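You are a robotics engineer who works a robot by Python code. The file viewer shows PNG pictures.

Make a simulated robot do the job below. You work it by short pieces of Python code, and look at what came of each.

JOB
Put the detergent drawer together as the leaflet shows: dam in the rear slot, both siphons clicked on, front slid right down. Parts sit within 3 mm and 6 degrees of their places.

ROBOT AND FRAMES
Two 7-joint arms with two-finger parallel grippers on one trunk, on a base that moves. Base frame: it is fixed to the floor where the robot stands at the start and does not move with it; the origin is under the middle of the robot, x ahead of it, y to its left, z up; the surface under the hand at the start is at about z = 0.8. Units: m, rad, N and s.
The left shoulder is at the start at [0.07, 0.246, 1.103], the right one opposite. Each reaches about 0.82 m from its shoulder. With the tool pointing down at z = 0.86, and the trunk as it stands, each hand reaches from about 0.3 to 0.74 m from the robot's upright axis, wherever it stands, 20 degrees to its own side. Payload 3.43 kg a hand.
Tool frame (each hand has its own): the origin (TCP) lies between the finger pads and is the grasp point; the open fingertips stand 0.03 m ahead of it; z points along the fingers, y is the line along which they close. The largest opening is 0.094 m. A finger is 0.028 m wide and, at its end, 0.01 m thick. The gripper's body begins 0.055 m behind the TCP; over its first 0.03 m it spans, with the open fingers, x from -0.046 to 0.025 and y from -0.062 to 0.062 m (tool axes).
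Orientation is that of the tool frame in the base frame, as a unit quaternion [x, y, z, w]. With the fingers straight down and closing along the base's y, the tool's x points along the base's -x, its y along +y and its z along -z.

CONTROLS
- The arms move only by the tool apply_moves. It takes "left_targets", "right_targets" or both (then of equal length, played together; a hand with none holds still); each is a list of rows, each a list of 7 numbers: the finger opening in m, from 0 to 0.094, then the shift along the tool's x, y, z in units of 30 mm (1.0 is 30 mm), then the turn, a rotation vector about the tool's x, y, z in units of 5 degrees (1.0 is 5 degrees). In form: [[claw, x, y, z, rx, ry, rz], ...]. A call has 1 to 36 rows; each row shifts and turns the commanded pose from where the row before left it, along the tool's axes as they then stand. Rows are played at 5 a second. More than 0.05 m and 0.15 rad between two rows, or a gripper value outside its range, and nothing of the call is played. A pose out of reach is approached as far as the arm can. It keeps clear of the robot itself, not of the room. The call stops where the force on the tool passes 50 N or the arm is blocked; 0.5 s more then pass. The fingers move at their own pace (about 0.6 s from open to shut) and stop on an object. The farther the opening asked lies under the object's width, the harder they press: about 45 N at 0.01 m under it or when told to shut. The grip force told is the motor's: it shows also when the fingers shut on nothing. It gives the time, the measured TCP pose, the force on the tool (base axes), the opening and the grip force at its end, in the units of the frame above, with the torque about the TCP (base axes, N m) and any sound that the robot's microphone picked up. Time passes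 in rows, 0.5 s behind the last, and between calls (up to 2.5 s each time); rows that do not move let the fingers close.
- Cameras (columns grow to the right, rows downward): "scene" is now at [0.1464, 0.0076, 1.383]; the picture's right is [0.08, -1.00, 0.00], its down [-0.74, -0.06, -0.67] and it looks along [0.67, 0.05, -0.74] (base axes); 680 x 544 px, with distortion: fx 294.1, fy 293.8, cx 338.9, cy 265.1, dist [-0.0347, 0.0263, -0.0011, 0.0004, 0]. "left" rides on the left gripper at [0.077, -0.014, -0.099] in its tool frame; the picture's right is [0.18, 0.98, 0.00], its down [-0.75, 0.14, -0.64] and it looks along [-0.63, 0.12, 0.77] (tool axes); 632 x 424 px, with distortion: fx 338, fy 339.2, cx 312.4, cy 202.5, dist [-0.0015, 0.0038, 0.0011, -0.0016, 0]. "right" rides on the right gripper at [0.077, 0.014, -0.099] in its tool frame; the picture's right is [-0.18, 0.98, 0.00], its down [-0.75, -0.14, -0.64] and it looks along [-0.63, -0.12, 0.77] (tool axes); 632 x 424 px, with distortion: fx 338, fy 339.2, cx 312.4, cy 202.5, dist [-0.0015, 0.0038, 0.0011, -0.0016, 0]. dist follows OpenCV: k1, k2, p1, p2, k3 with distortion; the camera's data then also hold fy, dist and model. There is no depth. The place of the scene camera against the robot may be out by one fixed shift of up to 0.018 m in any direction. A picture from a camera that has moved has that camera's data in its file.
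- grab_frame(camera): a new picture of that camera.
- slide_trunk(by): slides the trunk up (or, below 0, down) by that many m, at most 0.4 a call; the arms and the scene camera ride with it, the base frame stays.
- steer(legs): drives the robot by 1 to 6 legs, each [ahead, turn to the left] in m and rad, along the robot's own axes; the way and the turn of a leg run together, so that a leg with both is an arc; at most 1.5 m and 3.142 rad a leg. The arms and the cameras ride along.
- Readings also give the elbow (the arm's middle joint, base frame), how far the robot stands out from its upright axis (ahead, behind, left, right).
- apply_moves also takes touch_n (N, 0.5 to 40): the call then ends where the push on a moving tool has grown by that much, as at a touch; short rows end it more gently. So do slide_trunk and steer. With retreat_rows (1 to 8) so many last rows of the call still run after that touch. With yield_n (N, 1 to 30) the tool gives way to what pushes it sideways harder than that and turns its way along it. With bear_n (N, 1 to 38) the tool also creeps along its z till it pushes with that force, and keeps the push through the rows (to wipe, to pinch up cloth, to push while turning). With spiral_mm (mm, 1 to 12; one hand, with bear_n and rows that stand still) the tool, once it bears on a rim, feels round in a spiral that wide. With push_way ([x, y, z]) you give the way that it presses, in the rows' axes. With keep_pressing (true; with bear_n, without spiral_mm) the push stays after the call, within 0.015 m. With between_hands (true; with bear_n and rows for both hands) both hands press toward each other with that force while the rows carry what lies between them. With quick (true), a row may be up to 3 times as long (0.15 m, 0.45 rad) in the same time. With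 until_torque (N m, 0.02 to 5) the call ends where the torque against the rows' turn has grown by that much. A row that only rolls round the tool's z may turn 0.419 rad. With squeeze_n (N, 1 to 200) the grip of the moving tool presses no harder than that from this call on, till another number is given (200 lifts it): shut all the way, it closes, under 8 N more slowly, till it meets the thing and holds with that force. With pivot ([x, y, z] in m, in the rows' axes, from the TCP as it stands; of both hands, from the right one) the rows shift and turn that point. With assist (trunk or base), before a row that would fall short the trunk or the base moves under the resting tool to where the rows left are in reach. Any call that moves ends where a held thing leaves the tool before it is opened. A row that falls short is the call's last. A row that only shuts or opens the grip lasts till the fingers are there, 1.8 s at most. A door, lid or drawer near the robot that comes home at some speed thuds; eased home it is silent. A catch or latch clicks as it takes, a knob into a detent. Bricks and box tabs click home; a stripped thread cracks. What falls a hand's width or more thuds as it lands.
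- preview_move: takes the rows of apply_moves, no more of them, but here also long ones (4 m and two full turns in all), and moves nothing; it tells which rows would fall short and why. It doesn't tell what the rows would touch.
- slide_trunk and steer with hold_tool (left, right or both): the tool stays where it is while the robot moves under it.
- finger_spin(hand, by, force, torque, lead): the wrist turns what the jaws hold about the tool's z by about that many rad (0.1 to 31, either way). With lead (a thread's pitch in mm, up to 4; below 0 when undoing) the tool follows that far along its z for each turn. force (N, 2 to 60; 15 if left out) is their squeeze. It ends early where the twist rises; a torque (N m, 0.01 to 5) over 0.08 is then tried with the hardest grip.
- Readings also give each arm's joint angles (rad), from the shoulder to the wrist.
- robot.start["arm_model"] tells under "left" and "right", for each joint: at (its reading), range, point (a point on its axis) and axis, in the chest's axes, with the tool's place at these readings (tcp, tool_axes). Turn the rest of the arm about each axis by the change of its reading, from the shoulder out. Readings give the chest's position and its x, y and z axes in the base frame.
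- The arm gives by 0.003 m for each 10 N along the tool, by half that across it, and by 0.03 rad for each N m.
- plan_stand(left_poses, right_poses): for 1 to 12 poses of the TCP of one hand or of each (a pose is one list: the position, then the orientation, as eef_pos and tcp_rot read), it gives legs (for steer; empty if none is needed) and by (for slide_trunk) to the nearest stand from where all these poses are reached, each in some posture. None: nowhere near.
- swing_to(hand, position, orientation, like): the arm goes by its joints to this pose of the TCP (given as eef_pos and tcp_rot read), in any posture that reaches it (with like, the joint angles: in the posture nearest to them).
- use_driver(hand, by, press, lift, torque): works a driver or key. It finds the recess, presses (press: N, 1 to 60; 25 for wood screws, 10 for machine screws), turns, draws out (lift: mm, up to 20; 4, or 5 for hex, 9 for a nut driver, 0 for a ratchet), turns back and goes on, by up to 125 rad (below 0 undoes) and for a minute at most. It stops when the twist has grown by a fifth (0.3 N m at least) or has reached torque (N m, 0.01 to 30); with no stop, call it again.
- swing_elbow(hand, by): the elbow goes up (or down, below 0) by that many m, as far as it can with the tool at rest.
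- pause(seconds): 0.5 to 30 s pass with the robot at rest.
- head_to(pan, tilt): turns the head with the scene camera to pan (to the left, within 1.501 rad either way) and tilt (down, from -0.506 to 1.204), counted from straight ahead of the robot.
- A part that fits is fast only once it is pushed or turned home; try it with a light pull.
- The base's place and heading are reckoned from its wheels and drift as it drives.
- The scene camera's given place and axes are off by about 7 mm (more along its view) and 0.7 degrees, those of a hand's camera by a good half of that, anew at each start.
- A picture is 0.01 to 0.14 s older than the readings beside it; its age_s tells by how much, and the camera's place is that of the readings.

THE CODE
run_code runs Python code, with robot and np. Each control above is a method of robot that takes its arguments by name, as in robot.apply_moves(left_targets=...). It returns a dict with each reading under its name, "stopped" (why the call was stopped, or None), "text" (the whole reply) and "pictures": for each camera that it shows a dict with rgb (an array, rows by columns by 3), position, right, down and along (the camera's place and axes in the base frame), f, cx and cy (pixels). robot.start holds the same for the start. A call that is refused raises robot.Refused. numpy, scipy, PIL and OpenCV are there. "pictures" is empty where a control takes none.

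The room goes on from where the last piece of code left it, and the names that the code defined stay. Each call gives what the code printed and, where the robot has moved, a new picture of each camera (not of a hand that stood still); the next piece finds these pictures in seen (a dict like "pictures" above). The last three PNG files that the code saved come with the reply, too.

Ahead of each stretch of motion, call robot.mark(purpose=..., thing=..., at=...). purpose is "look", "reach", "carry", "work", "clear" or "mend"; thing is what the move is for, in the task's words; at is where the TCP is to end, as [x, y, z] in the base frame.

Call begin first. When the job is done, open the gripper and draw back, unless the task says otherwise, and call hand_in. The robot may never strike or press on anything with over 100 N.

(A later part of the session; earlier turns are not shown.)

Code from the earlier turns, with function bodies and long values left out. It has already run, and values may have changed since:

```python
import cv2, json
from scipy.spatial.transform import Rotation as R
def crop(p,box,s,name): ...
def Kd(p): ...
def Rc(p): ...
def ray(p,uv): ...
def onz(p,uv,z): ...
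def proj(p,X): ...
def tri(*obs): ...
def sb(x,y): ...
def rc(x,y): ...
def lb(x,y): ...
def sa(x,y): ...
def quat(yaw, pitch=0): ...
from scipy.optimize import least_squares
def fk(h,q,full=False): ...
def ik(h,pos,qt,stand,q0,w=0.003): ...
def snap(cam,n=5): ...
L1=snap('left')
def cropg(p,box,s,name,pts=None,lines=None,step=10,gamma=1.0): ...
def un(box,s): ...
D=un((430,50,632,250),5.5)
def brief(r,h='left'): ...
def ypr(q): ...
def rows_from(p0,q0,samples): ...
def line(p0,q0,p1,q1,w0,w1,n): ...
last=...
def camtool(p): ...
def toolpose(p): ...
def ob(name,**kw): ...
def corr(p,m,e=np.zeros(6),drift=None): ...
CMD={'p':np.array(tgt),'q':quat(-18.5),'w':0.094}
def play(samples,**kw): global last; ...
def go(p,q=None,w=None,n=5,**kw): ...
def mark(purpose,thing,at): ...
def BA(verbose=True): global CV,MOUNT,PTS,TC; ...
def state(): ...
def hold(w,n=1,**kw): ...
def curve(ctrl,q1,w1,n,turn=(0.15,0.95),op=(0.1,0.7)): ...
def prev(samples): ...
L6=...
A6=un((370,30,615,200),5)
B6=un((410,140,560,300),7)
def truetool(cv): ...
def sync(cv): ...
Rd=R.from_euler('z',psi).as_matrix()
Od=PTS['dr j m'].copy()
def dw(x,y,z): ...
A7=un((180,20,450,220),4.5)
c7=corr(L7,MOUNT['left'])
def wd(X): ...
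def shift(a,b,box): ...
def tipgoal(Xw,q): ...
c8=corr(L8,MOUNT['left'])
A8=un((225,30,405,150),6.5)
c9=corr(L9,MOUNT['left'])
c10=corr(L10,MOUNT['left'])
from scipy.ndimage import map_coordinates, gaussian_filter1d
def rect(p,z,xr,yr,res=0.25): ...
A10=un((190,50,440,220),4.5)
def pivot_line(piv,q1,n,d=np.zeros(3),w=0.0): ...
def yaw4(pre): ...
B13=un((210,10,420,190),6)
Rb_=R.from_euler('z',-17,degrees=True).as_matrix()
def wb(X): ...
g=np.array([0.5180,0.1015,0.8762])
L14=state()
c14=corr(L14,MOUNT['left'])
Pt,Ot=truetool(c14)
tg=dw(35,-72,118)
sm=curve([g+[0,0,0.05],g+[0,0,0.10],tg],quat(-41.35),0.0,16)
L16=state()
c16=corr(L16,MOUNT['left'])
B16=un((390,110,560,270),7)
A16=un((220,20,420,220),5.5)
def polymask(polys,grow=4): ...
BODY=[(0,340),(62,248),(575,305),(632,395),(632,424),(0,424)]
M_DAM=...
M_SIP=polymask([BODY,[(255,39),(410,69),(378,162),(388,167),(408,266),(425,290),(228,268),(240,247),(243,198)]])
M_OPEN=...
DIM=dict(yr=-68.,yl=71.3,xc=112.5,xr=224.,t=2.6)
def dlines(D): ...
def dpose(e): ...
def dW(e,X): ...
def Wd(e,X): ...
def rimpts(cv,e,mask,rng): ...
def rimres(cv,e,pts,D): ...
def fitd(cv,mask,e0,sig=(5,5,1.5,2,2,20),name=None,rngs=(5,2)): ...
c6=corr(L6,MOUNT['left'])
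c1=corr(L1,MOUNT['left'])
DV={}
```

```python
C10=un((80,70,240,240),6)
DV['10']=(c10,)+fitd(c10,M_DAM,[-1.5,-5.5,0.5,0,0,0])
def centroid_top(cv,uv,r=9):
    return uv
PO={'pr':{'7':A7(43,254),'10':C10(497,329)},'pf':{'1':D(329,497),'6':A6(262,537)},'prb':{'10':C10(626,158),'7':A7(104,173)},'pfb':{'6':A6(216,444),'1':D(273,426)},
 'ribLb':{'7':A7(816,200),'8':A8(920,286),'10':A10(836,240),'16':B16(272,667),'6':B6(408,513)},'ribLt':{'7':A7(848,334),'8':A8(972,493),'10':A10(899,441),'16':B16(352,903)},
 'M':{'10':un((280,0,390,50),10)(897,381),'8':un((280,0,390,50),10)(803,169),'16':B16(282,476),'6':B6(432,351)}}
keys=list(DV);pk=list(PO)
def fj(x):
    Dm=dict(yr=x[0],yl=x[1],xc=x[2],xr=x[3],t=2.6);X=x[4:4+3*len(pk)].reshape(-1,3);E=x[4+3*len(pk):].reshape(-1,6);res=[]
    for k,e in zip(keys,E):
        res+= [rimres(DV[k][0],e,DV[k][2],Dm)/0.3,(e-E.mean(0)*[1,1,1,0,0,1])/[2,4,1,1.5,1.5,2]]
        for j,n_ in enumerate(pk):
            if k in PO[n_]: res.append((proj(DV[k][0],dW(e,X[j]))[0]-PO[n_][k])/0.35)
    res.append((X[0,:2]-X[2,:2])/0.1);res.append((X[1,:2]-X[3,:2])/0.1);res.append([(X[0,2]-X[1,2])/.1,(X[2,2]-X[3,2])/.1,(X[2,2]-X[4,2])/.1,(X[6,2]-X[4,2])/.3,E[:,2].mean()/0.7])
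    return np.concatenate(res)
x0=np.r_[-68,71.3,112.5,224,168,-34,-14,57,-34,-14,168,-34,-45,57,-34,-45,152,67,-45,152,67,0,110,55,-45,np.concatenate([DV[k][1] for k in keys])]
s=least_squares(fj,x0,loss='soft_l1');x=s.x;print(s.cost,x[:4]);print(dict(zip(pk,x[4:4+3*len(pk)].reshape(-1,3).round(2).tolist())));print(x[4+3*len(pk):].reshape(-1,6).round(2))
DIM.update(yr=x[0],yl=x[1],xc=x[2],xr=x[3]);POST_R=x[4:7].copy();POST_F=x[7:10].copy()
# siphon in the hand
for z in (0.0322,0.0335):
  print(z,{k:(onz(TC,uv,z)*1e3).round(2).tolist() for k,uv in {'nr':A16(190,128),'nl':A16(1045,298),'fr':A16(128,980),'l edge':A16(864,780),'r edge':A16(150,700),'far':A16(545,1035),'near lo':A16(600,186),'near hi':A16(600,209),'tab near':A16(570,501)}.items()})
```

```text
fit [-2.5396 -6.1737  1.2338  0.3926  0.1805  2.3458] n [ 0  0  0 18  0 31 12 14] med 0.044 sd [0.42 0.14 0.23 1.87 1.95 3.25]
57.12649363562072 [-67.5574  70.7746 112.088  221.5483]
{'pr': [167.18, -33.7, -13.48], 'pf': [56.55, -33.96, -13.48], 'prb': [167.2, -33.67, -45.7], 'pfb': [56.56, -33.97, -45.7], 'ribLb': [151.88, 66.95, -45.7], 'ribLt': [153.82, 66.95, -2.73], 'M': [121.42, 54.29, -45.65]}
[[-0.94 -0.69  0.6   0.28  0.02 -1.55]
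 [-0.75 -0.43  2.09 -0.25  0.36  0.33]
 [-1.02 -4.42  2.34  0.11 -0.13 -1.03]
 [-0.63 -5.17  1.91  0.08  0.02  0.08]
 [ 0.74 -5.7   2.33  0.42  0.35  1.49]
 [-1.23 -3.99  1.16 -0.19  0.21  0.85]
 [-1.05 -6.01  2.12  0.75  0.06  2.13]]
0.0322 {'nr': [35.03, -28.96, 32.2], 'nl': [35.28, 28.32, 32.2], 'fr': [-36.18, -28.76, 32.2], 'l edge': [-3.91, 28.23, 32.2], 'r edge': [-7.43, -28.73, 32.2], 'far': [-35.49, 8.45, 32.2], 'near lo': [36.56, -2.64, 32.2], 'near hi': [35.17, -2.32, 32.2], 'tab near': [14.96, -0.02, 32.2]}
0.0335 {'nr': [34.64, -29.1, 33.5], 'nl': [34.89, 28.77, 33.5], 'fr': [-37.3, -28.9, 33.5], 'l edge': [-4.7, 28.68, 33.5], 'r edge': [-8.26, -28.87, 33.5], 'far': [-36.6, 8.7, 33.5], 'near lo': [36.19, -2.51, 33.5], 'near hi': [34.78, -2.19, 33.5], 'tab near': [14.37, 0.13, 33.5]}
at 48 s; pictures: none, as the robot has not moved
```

```python
sync(c16)
tip=np.array([-0.5,-0.2,69.3])/1e3
eD=np.array([-1,-5,2,0,0,1.]);qd=quat(-41.3)
tg=tipgoal(dW(eD,POST_R+[0,0,11]),qd)
sm=curve([tg+[0,0,0.04],tg],qd,0.0,10,turn=(0,.7));t=prev(sm)
mark('carry','blue siphon',tg)
play(sm);L17=state();c17=corr(L17,MOUNT['left'])
e17,_=fitd(c17,M_SIP,eD,name='a.png')
def rel(cv,e):
    Pt,Ot=truetool(cv);M,t=dpose(e);print('tip in drawer',Wd(e,Pt+Ot@tip),'ypr',ypr(R.from_matrix(M.T@Ot).as_quat()));return Wd(e,Pt+Ot@tip)
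rel(c17,e17);print(POST_R)
```

```text
sync [0.7956 0.1175 0.959 ] [-41.61   0.37  -0.52]
max step 0.0197863333855117 0.002332379246935164
every row is in reach
stopped None | pos [0.9171, 0.0549, 0.9191] ypr [-41.22  -0.17   0.19] F [-0.4, 0.5, -0.2] T [0.02, 0.03, 0.0] w 0.0109 gf 39.3
   q [2.14, 0.824, 0.497, 1.058, -0.473, -1.497, 0.717] elbow [0.7199, 0.3166, 1.192] chest [0.2032, 0.3312, 1.102]
   >> left joints allow a turn about the tool's z of: [4.014, -2.793]
   cmd [0.9149 0.0551 0.916 ] [-41.3   0.    0. ] cam-tcp [0.9162 0.0538 0.9189] [-41.1   -0.18   0.15]
fit [-1.8091 -5.0272  1.868  -0.0953  0.0381  1.462 ] n [ 0  0  0  0 11  3  8 38] med 0.036 sd [0.44 0.23 0.39 1.95 1.99 3.14]
tip in drawer [170.0269 -33.5732   0.4898] ypr [ 0.17 -0.18  0.16]
[167.1752 -33.7021 -13.4833]
at 50 s; pictures: scene, left, a.png
```

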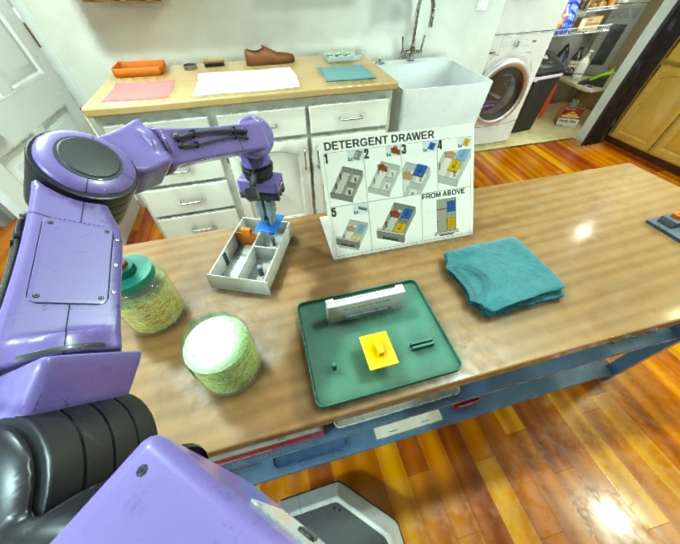

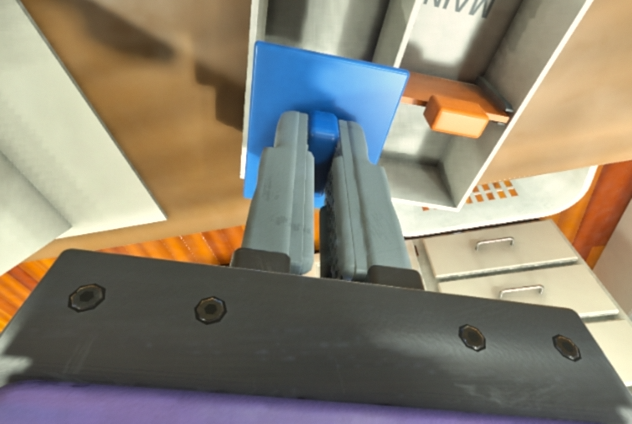

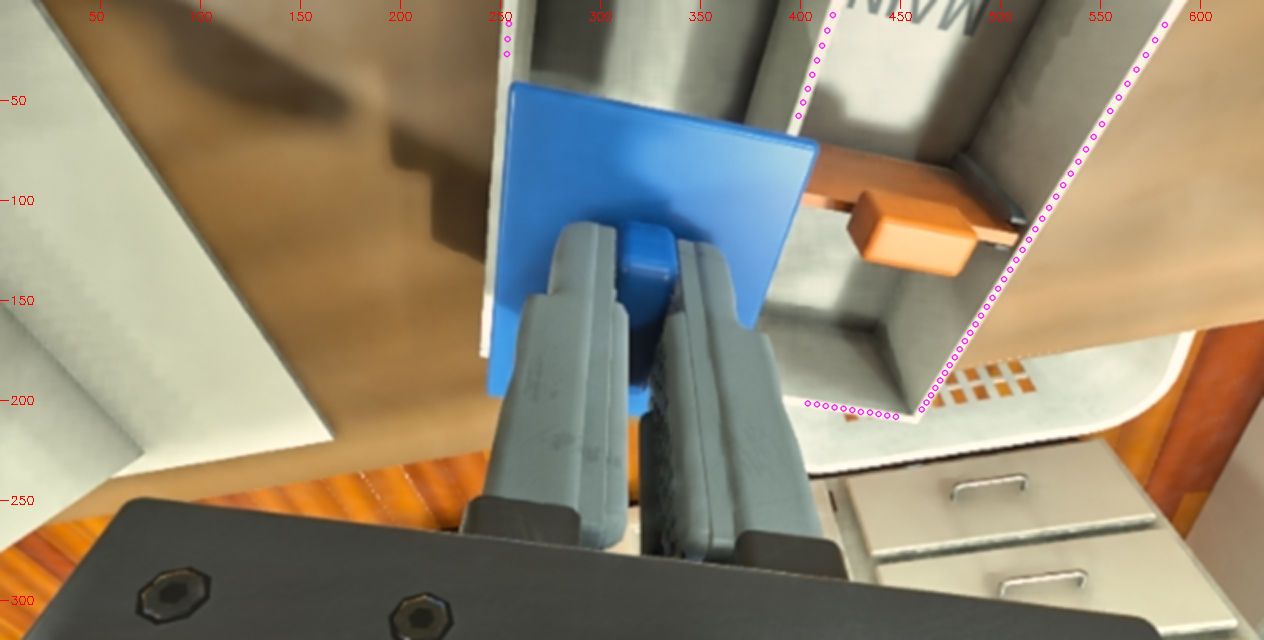

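```python
FEAT=np.array([[121.42,54.29,-45.65],[151.88,66.95,-45.7],[153.82,66.95,-2.73]])
sync(c17)
d=POST_R+[0,0,4]-rel(c17,e17)
tg=CMD['p']+Rd@d/1e3
mark('carry','blue siphon',tg)
go(tg,None,0.0,3,touch_n=4);L18=state();c18=corr(L18,MOUNT['left'])
e18,_=fitd(c18,M_SIP,e17);rel(c18,e18)
cropg(L18,(380,0,600,160),5,'a.png',pts=proj(c18,dW(e18,FEAT)))
```

```text
sync [0.9162 0.0538 0.9189] [-41.1   -0.18   0.15]
tip in drawer [170.0269 -33.5732   0.4898] ypr [ 0.17 -0.18  0.16]
stopped None | pos [0.9131, 0.0581, 0.9089] ypr [-41.11  -0.24   0.34] F [0.0, 0.6, -0.1] T [0.01, -0.02, 0.01] w 0.0109 gf 39.3
   q [2.129, 0.846, 0.513, 1.087, -0.511, -1.478, 0.73] elbow [0.7247, 0.3223, 1.1876] chest [0.204, 0.3315, 1.1022]
   >> left joints allow a turn about the tool's z of: [4.014, -2.793]
   cmd [0.914  0.0556 0.9089] [-41.1   -0.18   0.15] cam-tcp [0.914  0.0565 0.9084] [-41.01  -0.22   0.3 ]
fit [-1.0843 -4.7476  1.8191 -0.0896 -0.0047  2.2272] n [ 0  0  0  0  7  3  8 40] med 0.013 sd [0.49 0.23 0.37 1.94 1.99 3.05]
tip in drawer [165.9104 -33.182   -9.9696] ypr [ 0.22 -0.22  0.3 ]
at 51 s; pictures: scene, left, a.png
```

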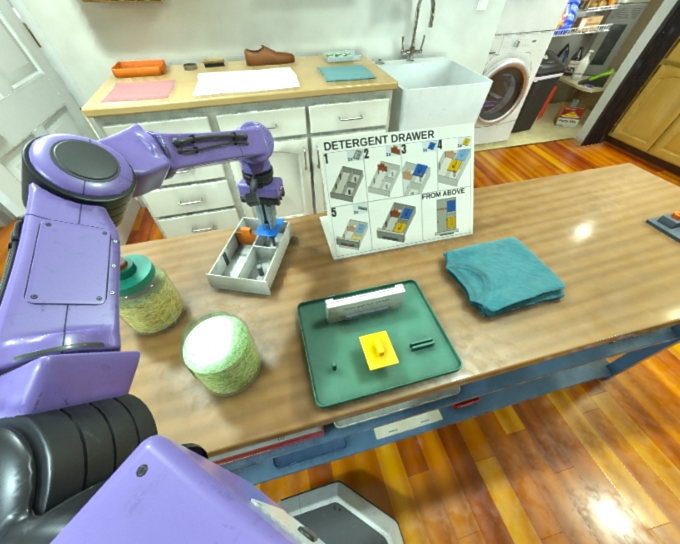

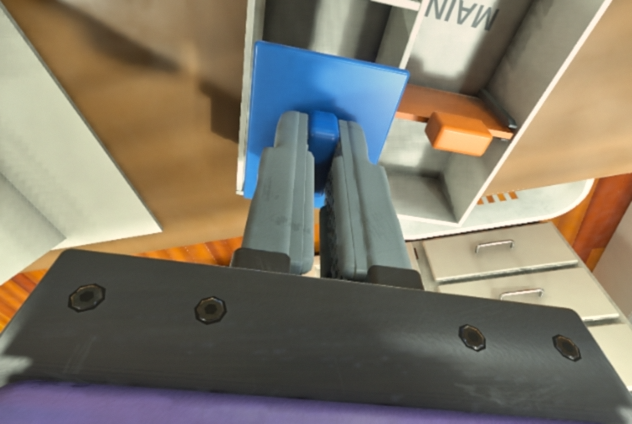

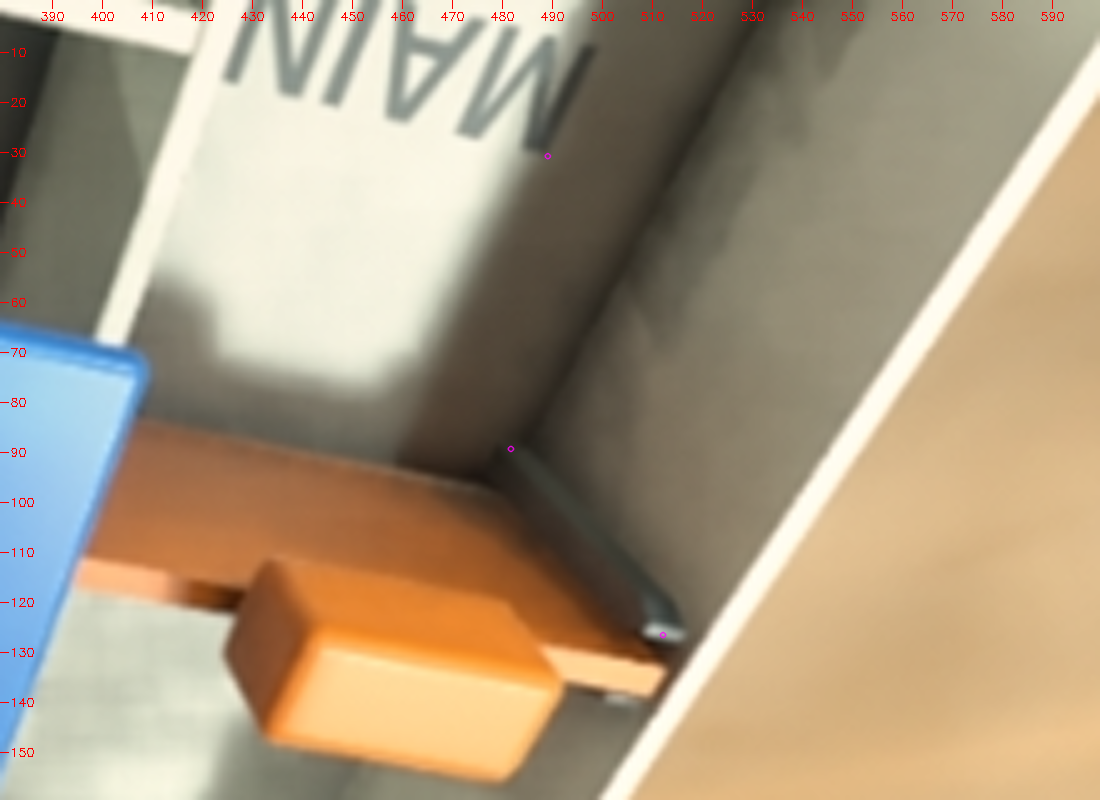

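```python
sync(c18)
p1=CMD['p']+Rd@np.array([0.6,-0.4,-2.5])/1e3;p2=p1-[0,0,0.034]
mark('carry','blue siphon',p2)
play([(p1,CMD['q'],0.)]+[(p1+(p2-p1)*t,CMD['q'],0.) for t in np.arange(1,11)/10],touch_n=5);L19=state();c19=corr(L19,MOUNT['left'])
e19,_=fitd(c19,M_SIP,e18);rel(c19,e19)
```

```text
sync [0.914  0.0565 0.9084] [-41.01  -0.22   0.3 ]
stopped stopped in row 4 (left hand): the force on the tool changed by as much as was asked; the commanded pose now lies on the row's line, as far along as the tool got | pos [0.9135, 0.0557, 0.9042] ypr [-41.11  -0.17   0.19] F [0.1, 0.0, 0.0] T [0.0, -0.03, -0.04] w 0.0109 gf 39.9
   q [2.115, 0.838, 0.513, 1.079, -0.508, -1.466, 0.723] elbow [0.7257, 0.3165, 1.1862] chest [0.2026, 0.3328, 1.1018]
   >> left joints allow a turn about the tool's z of: [3.84, -2.793]
   >> stopped in row 4 (left hand): the force on the tool changed by as much as was asked; the commanded pose now lies on the row's line, as far along as the tool got
   cmd [0.9142 0.0558 0.8719] [-41.01  -0.22   0.3 ] cam-tcp [0.9143 0.0548 0.9046] [-41.23  -0.3    0.36]
fit [-0.71   -4.4835  3.2189  0.1729 -0.0167 -0.5531] n [ 0  0  0  0  7  3  8 40] med 0.025 sd [0.49 0.24 0.37 1.97 1.99 3.08]
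tip in drawer [167.079  -34.2613 -15.1292] ypr [ 0.16 -0.3   0.35]
at 52 s; pictures: scene, left
```

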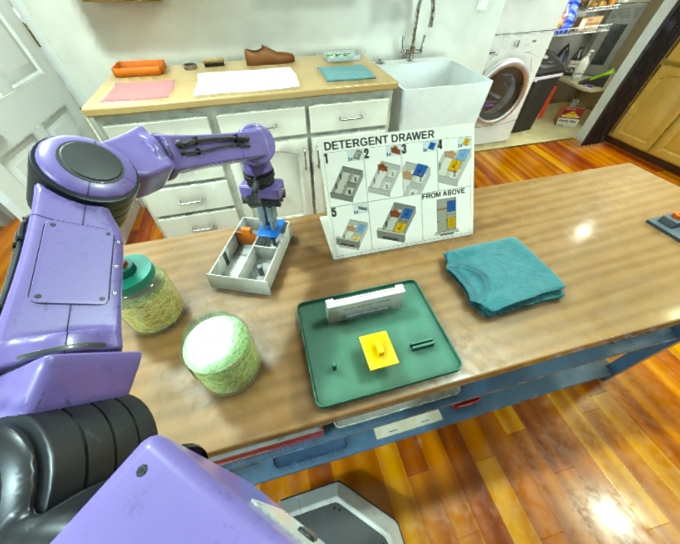

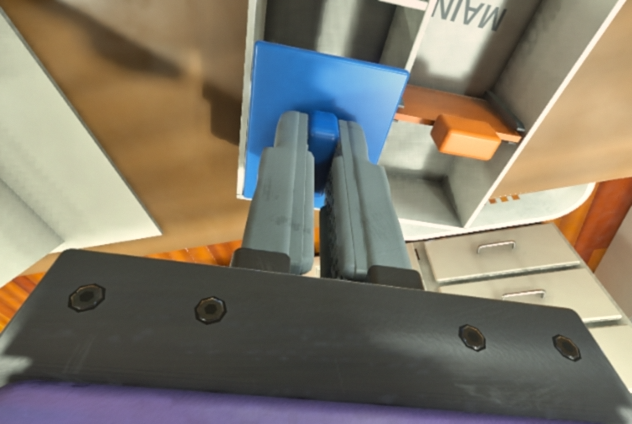

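```python
sync(c19)
mark('work','blue siphon',CMD['p']-[0,0,0.03])
hold(0.0,3,bear_n=16,spiral_mm=3);L20=state();c20=corr(L20,MOUNT['left'])
e20,_=fitd(c20,M_SIP,e19,name='a.png');rel(c20,e20)
```

```text
sync [0.9143 0.0548 0.9046] [-41.23  -0.3    0.36]
stopped stopped in row 3 (left hand): it sank and bears again, or is held from two sides; the commanded pose is now the measured one | pos [0.9157, 0.0549, 0.8744] ypr [-41.22   0.4    0.09] F [-2.5, 1.2, 3.9] T [0.06, 0.01, 0.02] w 0.0109 gf 39.7
   q [2.04, 0.82, 0.511, 1.044, -0.496, -1.412, 0.679] elbow [0.7213, 0.3054, 1.172] chest [0.2024, 0.3329, 1.1017]
   >> left_mean force: [0.49, -0.24, 2.57]
   >> left joints allow a turn about the tool's z of: [3.84, -2.793]
   >> the left tool went since the first touch: [0.0004, -0.0005, -0.0008]
   >> heard: snap
   >> stopped in row 3 (left hand): it sank and bears again, or is held from two sides; the commanded pose is now the measured one
   cmd [0.9143 0.0548 0.9046] [-41.23  -0.3    0.36] cam-tcp [0.915  0.0537 0.8755] [-41.12   0.45   0.04]
fit [-0.4518 -5.5967  2.7763 -0.1496  0.4826 -0.2004] n [ 0  0  0  0 12 33 19 30] med 0.047 sd [0.29 0.15 0.19 1.84 1.91 2.43]
tip in drawer [167.2148 -33.9277 -43.7823] ypr [0.24 0.43 0.05]
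at 56 s; pictures: scene, left, a.png
```

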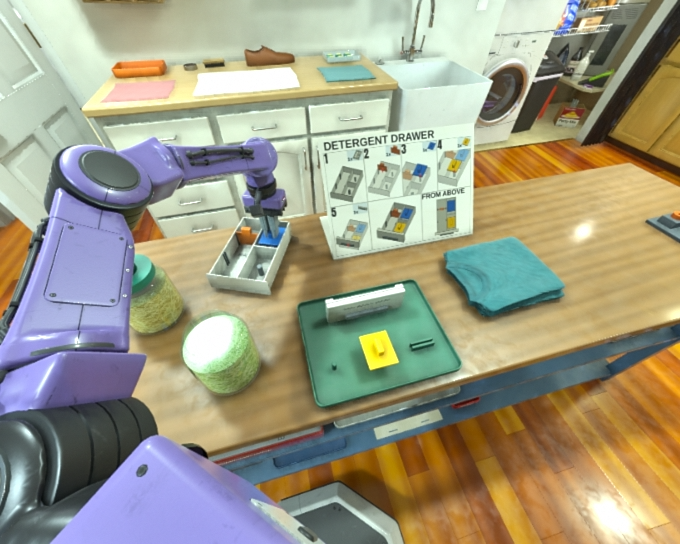

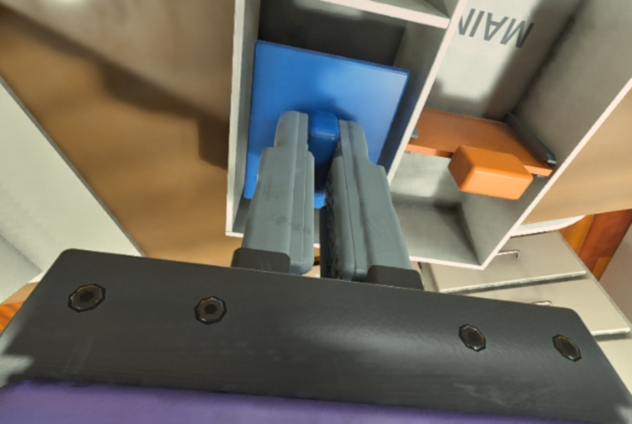

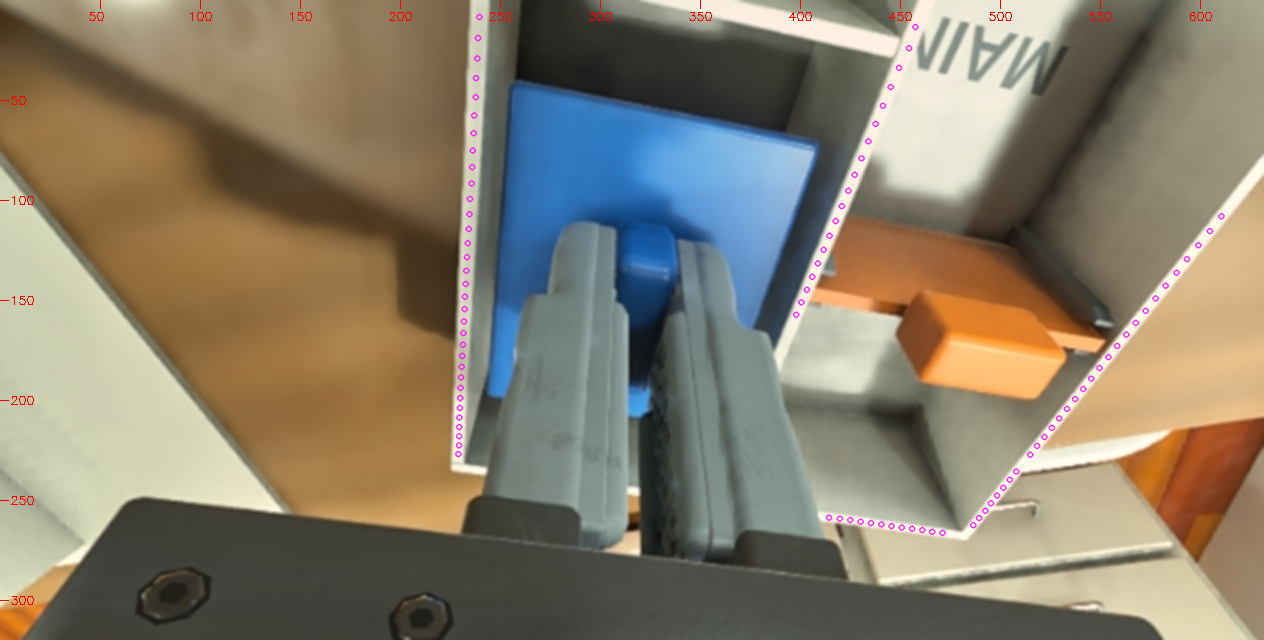

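```python
sync(c20);p0=CMD['p'].copy()
mark('work','blue siphon',p0+[0,0,0.006])
go(p0+[-0.0007,0.0004,0.0065],None,0.0,3);L21=state();c21=corr(L21,MOUNT['left'])
e21,_=fitd(c21,M_SIP,e20+[0,0,1.5,0,0,0],sig=(5,5,5,20,20,20));rel(c21,e21)
print('image shift of dam',shift(L20,L21,(430,110,570,210)),'leaflet edge',proj(c20,onz(c20,(100,212),0.8)),proj(c21,onz(c20,(100,212),0.8)))
print('expected if drawer stayed',proj(c21,onz(c20,(490,170),0.862))-[490,170])
```

```text
sync [0.915  0.0537 0.8755] [-41.12   0.45   0.04]
stopped None | pos [0.9157, 0.0551, 0.8783] ypr [-41.22   0.21  -0.08] F [0.7, 0.0, -3.8] T [-0.2, -0.07, -0.01] w 0.0109 gf 39.6
   q [2.056, 0.826, 0.506, 1.056, -0.499, -1.412, 0.682] elbow [0.7265, 0.3075, 1.1749] chest [0.2033, 0.3316, 1.1008]
   >> left joints allow a turn about the tool's z of: [3.84, -2.793]
   cmd [0.9143 0.0541 0.882 ] [-41.12   0.45   0.04] cam-tcp [0.9138 0.0532 0.8782] [-41.17   0.19  -0.06]
fit [-0.721  -6.6991  5.4195 -4.586  -1.387  -0.66  ] n [ 0  0  0  0 12 33 17 29] med 0.046 sd [0.42 0.18 0.36 4.31 4.6  3.  ]
tip in drawer [167.1568 -33.8811 -43.9457] ypr [0.22 0.27 0.21]
image shift of dam [ 0.1618 -0.2416] leaflet edge [[100. 212.]] [[104.7095 209.287 ]]
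expected if drawer stayed [[-0.5005 -2.3113]]
at 57 s; pictures: scene, left
```

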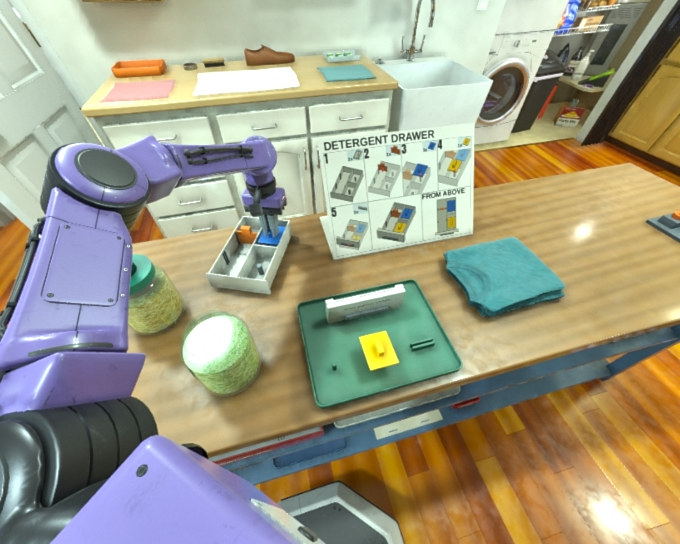

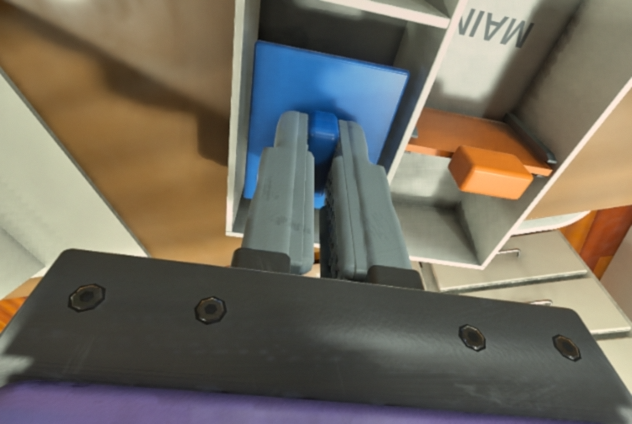

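```python
p=CMD['p']-[0,0,0.0058]
mark('clear','blue siphon',p+[0,0,0.06])
play([(p+[0,0,0.002],CMD['q'],0.),(p,CMD['q'],0.),(p,CMD['q'],0.022)]);L22=state()
cy=np.mean([PTS['yel '+k] for k in ('nl','nr','fl','fr')],0);print(cy)
tg=np.array([cy[0],cy[1],0.91])
sm=curve([p+[0,0,0.035],p+[0,0,0.08],[0.72,0.075,0.965],tg+[0.02,0,0.055],tg],quat(-17.2),0.032,19,turn=(0.12,0.9))
t=prev(sm)
if 'every row is in reach' in t and last['stopped'] is None:
    mark('reach','yellow siphon',tg)
    play(sm);L23=state()
    cropg(L23,(210,10,420,190),6,'b.png')
cropg(L22,(200,0,600,290),3,'a.png')
```

```text
stopped None | pos [0.9161, 0.0543, 0.8729] ypr [-41.11   0.4    0.09] F [0.9, -0.1, -0.6] T [-0.03, 0.03, 0.02] w 0.0217 gf 0.1
   q [2.044, 0.82, 0.506, 1.047, -0.494, -1.407, 0.677] elbow [0.723, 0.3072, 1.1718] chest [0.203, 0.3318, 1.1009]
   >> left joints allow a turn about the tool's z of: [3.84, -2.793]
   cmd [0.9143 0.0541 0.8762] [-41.12   0.45   0.04] cam-tcp [0.9148 0.0542 0.8748] [-41.04   0.43   0.01]
[0.4919 0.0161 0.8417]
max step 0.03589974001490493 0.037309521428293545
every row is in reach
stopped None | pos [0.4919, 0.017, 0.905] ypr [-17.61  -0.23   0.04] F [0.3, -0.2, 0.1] T [0.02, -0.01, 0.03] w 0.0306 gf 0.1
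   q [2.503, 0.271, 0.592, 2.073, -0.559, -0.925, 2.021] elbow [0.5951, 0.2464, 1.313] chest [0.2029, 0.3318, 1.1011]
   >> left joints allow a turn about the tool's z of: [6.283, -1.745]
   cmd [0.4919 0.0161 0.91  ] [-17.2   0.    0. ] cam-tcp [0.4919 0.0165 0.905 ] [-17.55  -0.25   0.1 ]
at 62 s; pictures: scene, left, b.png, a.png
```

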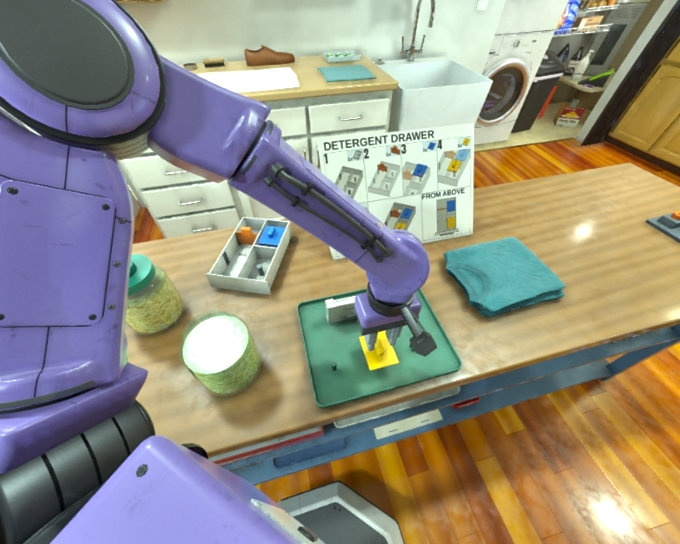

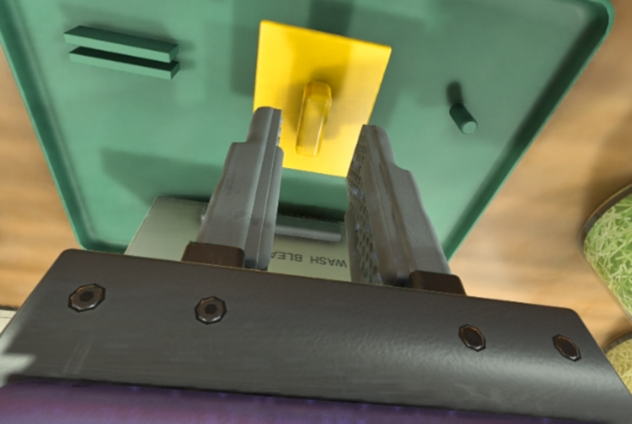

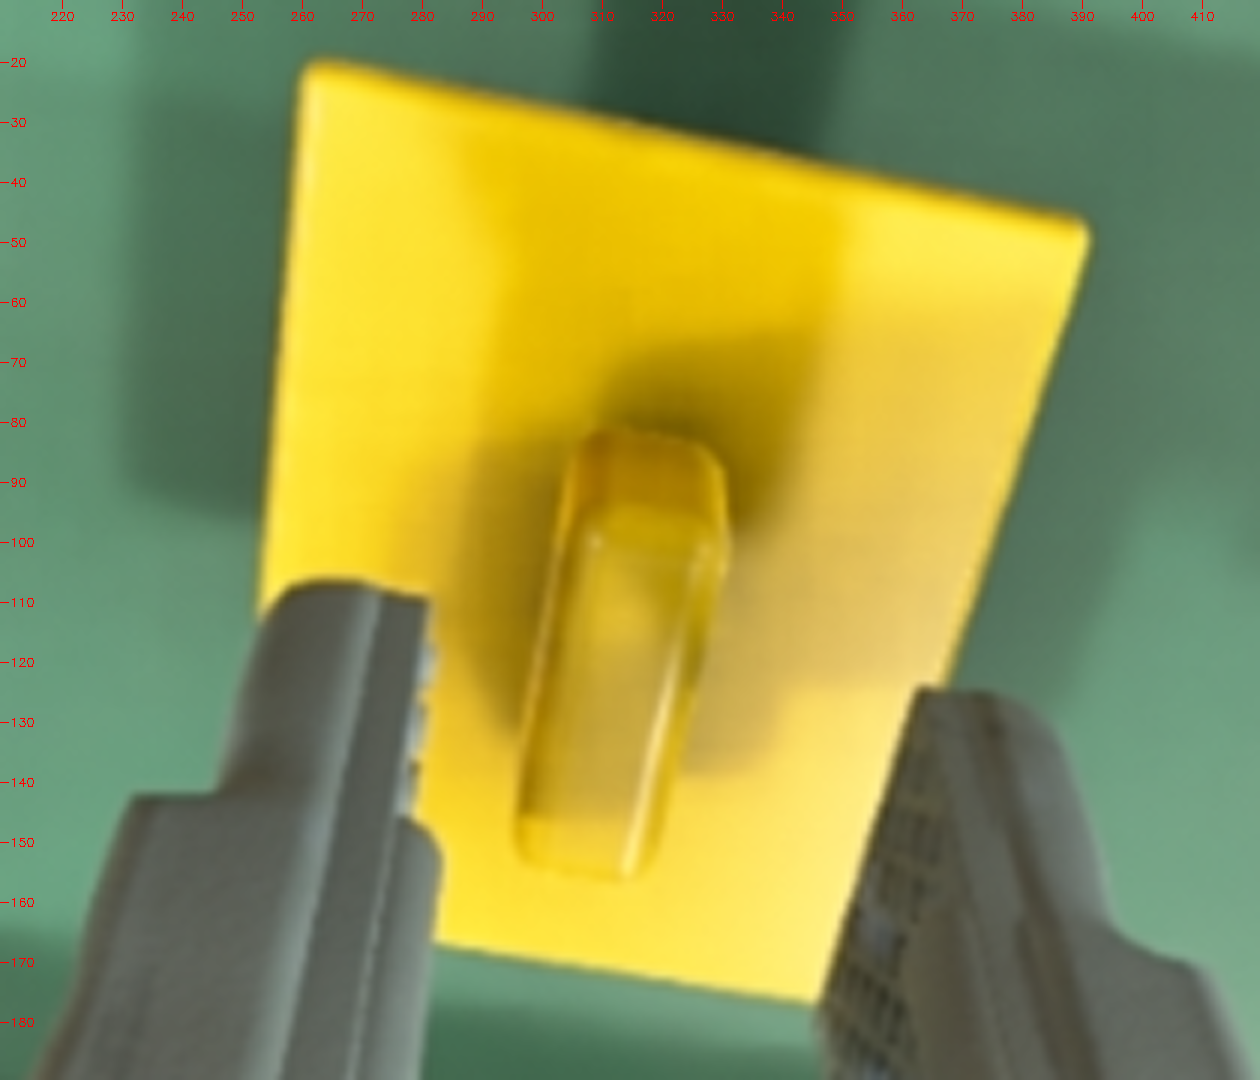

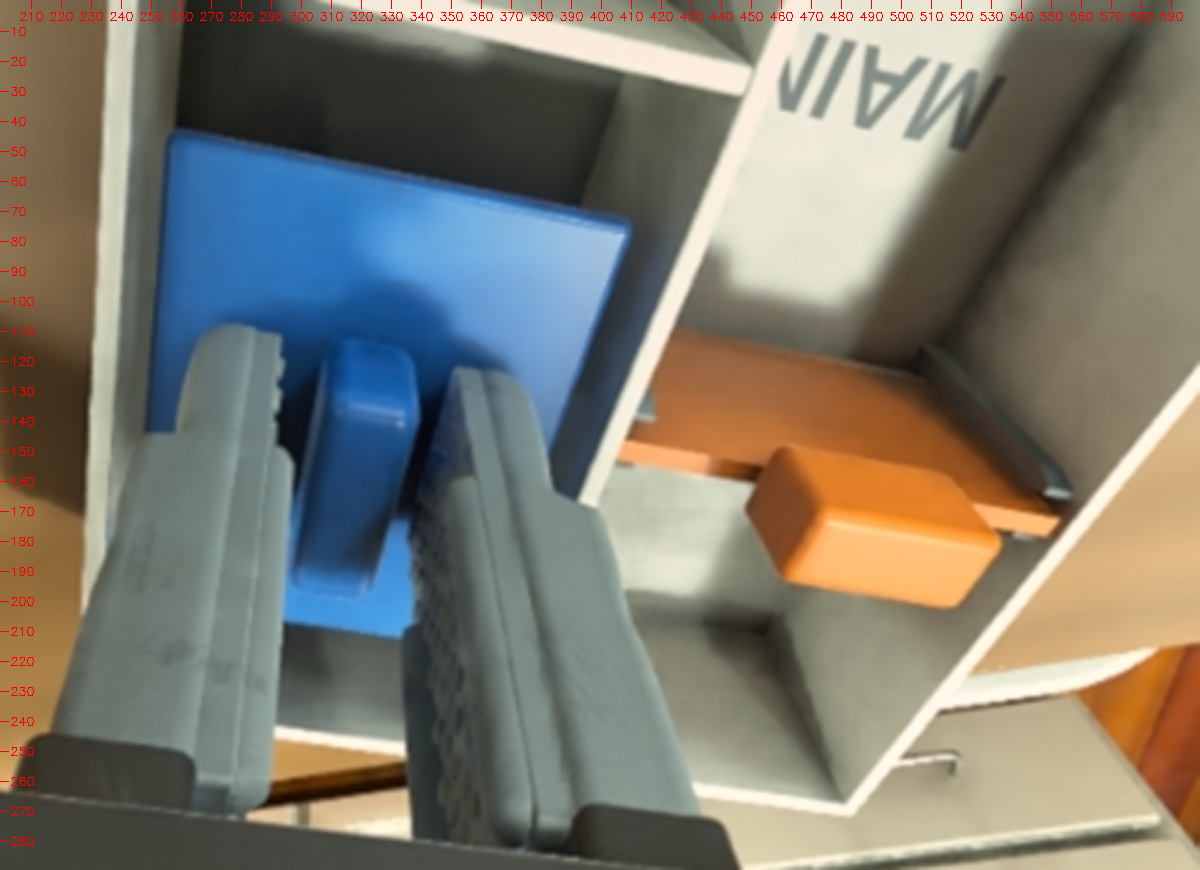

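```python
c23=corr(L23,MOUNT['left']);S4=snap('scene')
Q={k:onz(c23,uv,0.8418) for k,uv in {'nr':B13(300,72),'nl':B13(1094,235),'fl':B13(830,1006),'fe':B13(440,942),'re':B13(258,600)}.items()}
cy=(Q['nr']+Q['fl'])/2;d=Q['nl']-Q['nr'];d2=Q['fl']-Q['nl']+Q['re']-Q['nr']
yw=(np.degrees(np.arctan2(-d[0],d[1]))+np.degrees(np.arctan2(d2[1],d2[0])))/2;print(cy,yw,np.linalg.norm(d),np.linalg.norm(Q['fl']-Q['nl']))
sync(c23)
g=np.array([cy[0],cy[1],0.8745])
mark('reach','yellow siphon',g)
go(g,quat(yw),0.023,4,touch_n=5);L24=state()
c24=corr(L24,MOUNT['left']);Pt,Ot=truetool(c24);off=(Pt-cy)@Rb_*1e3;print(off)
if last['stopped'] is None and abs(off[1])<1.8:
    hold(0.0,1,squeeze_n=40);L25=state()
    cropg(L25,(220,20,420,220),5.5,'b.png')
cropg(L24,(220,20,420,220),5.5,'a.png')
```

```text
[0.4922 0.0141 0.8418] -17.685590260825528 0.05805592669157101 0.07129326511500202
sync [0.4919 0.0165 0.905 ] [-17.55  -0.25   0.1 ]
stopped None | pos [0.4945, 0.015, 0.8759] ypr [-17.6    0.49   0.16] F [-0.2, -0.9, -0.4] T [0.0, 0.04, -0.02] w 0.0228 gf 0.0
   q [2.429, 0.25, 0.569, 2.054, -0.621, -0.86, 2.021] elbow [0.5999, 0.2349, 1.301] chest [0.2029, 0.3315, 1.1007]
   >> left joints allow a turn about the tool's z of: [5.76, -1.745]
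   cmd [0.4922 0.0141 0.8745] [-17.69   0.     0.  ] cam-tcp [0.4942 0.0153 0.8763] [-17.58   0.33   0.17]
[ 1.5973  1.725  34.4885]
stopped None | pos [0.4943, 0.015, 0.8756] ypr [-17.49   0.37   0.17] F [0.4, -0.9, 0.8] T [0.01, -0.02, 0.0] w 0.0109 gf 39.9
   q [2.429, 0.248, 0.567, 2.054, -0.621, -0.86, 2.021] elbow [0.5984, 0.2319, 1.3012] chest [0.2028, 0.3317, 1.1007]
   >> left_mean force: [0.07, 0.18, 0.02]
   >> left joints allow a turn about the tool's z of: [5.76, -1.745]
   cmd [0.4922 0.0141 0.8745] [-17.69   0.     0.  ] cam-tcp [0.494  0.0153 0.8761] [-17.57   0.31   0.18]
at 65 s; pictures: scene, left, b.png, a.png
```

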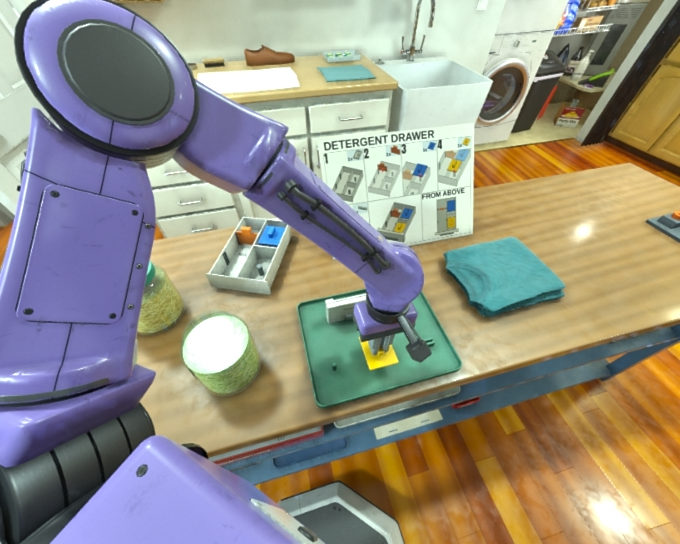

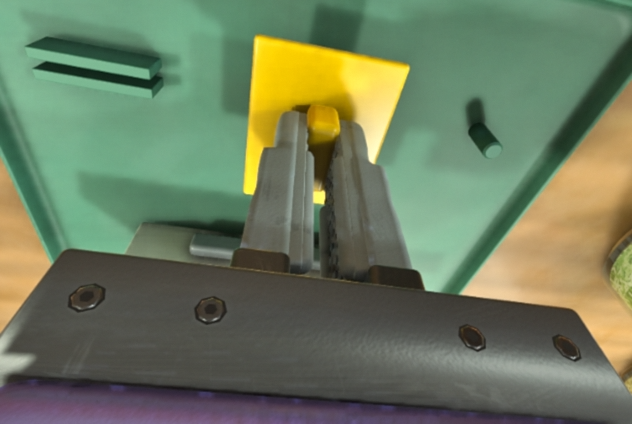

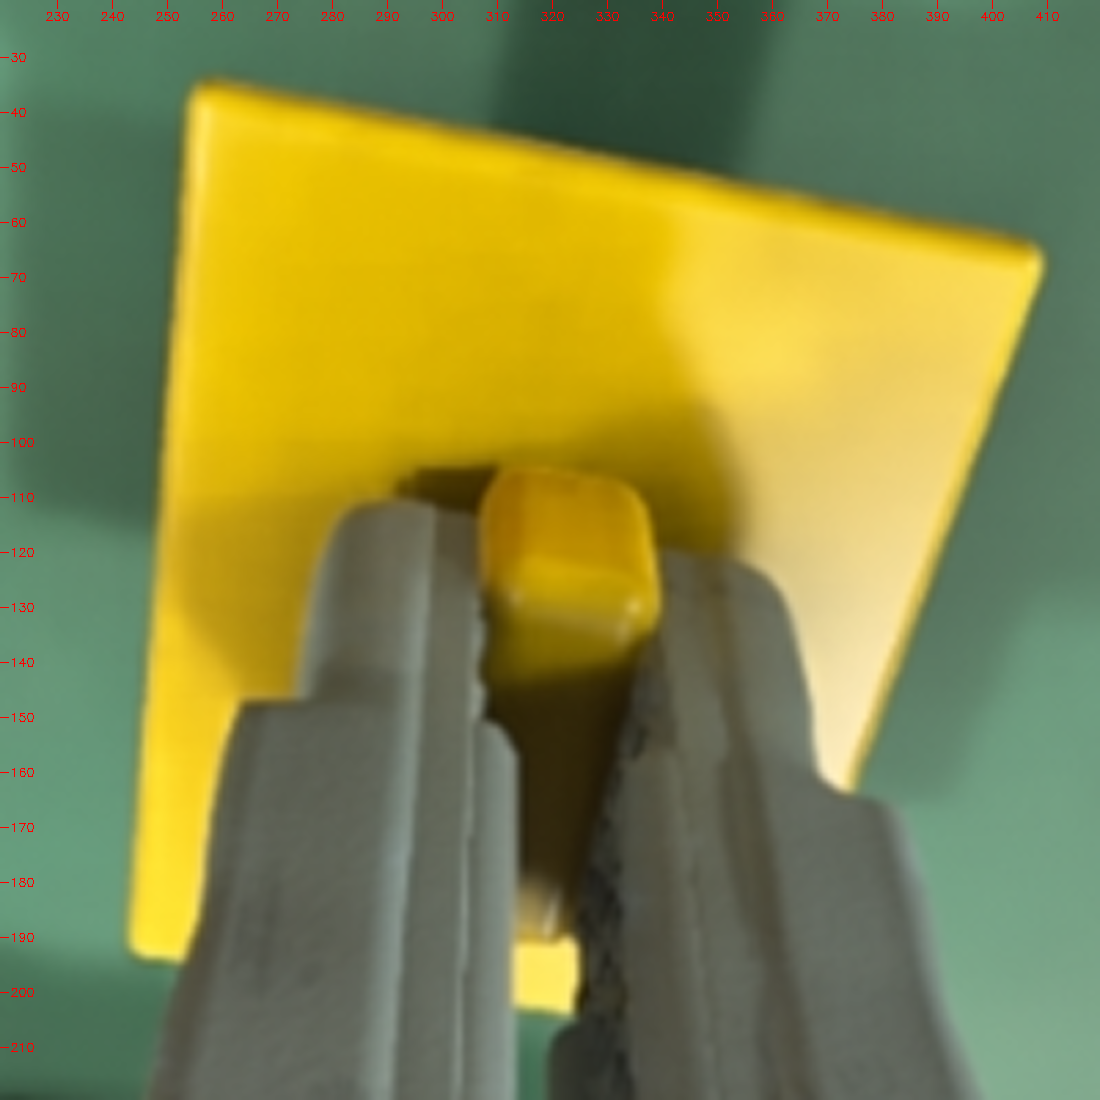

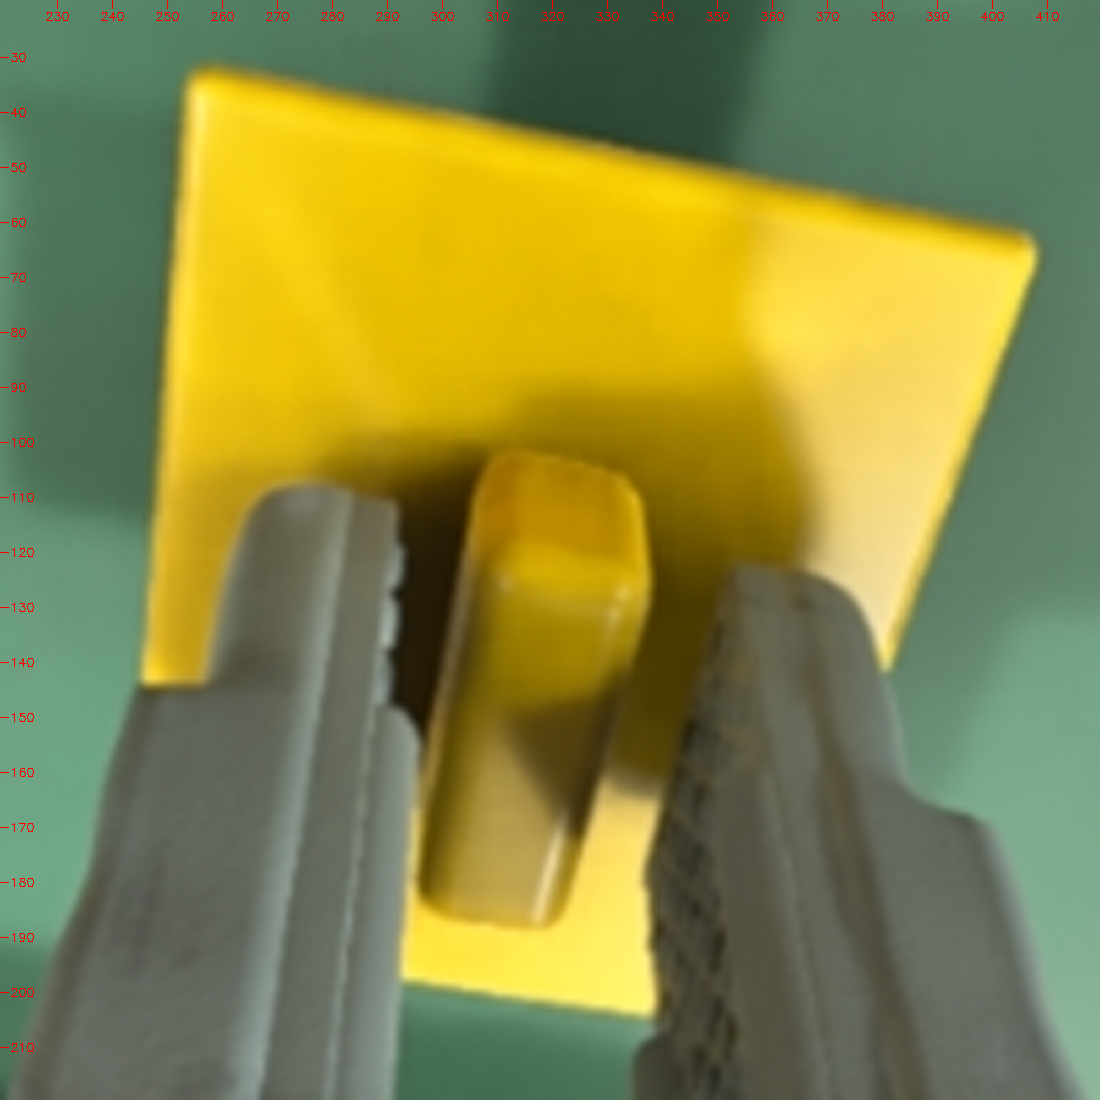

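```python
tip=np.array([1.3,-0.2,70.5])/1e3
eD=np.array([-0.7,-5,2,0,0,1.]);qd=quat(-41.3)
tg=tipgoal(dW(eD,POST_F+[0,0,16]),qd)
sm=curve([g+[0,0,0.05],g+[0,0,0.11],tg+[-0.01,0,0.06],tg],qd,0.0,19);t=prev(sm)
print(np.array([s[0] for s in sm]))
mark('carry','yellow siphon',tg)
play(sm);L26=state();c26=corr(L26,MOUNT['left'])
M_SIP=polymask([BODY,[(254,33),(410,63),(378,162),(388,167),(408,266),(425,290),(228,268),(240,247),(243,198)]])
e26,_=fitd(c26,M_SIP,eD,name='a.png');rel(c26,e26);print(POST_F)
cropg(L26,(220,20,420,220),5.5,'b.png')
```

```text
max step 0.03275792187501363 0.03590306859833895
every row is in reach
[[0.4922 0.0141 0.8856]
 [0.4922 0.0141 0.9013]
 [0.4922 0.0141 0.9209]
 [0.4922 0.0141 0.9441]
 [0.5006 0.0169 0.9665]
 [0.5261 0.0256 0.9753]
 [0.5546 0.0353 0.9796]
 [0.5845 0.0454 0.9819]
 [0.6152 0.0559 0.9831]
 [0.6463 0.0664 0.9834]
 [0.677  0.0769 0.983 ]
 [0.707  0.087  0.9815]
 [0.7357 0.0965 0.9785]
 [0.7623 0.1053 0.9737]
 [0.7862 0.1131 0.9668]
 [0.8064 0.1194 0.9575]
 [0.8214 0.1238 0.9456]
 [0.83   0.126  0.9328]
 [0.8332 0.1265 0.9222]]
stopped None | pos [0.8338, 0.1312, 0.9213] ypr [-41.22   0.21  -0.08] F [0.0, -0.1, 0.2] T [0.01, 0.01, 0.04] w 0.0109 gf 39.2
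   q [2.667, 1.14, 0.237, 1.696, -0.766, -1.508, 1.023] elbow [0.7227, 0.4373, 1.2037] chest [0.2028, 0.3317, 1.1006]
   >> left joints allow a turn about the tool's z of: [4.189, -3.316]
   cmd [0.8332 0.1265 0.9222] [-41.3   0.    0. ] cam-tcp [0.8325 0.1293 0.9232] [-41.19   0.28  -0.18]
fit [ 0.3012 -5.2822  2.9075  0.0901  0.168  -1.7149] n [ 0 11  0  0  0  4  7 55] med 0.04 sd [0.22 0.29 0.42 1.96 1.99 2.13]
tip in drawer [ 52.9334 -32.4109   2.5464] ypr [ 0.26  0.27 -0.19]
[ 56.5547 -33.9627 -13.4822]
at 69 s; pictures: scene, left, a.png, b.png
```

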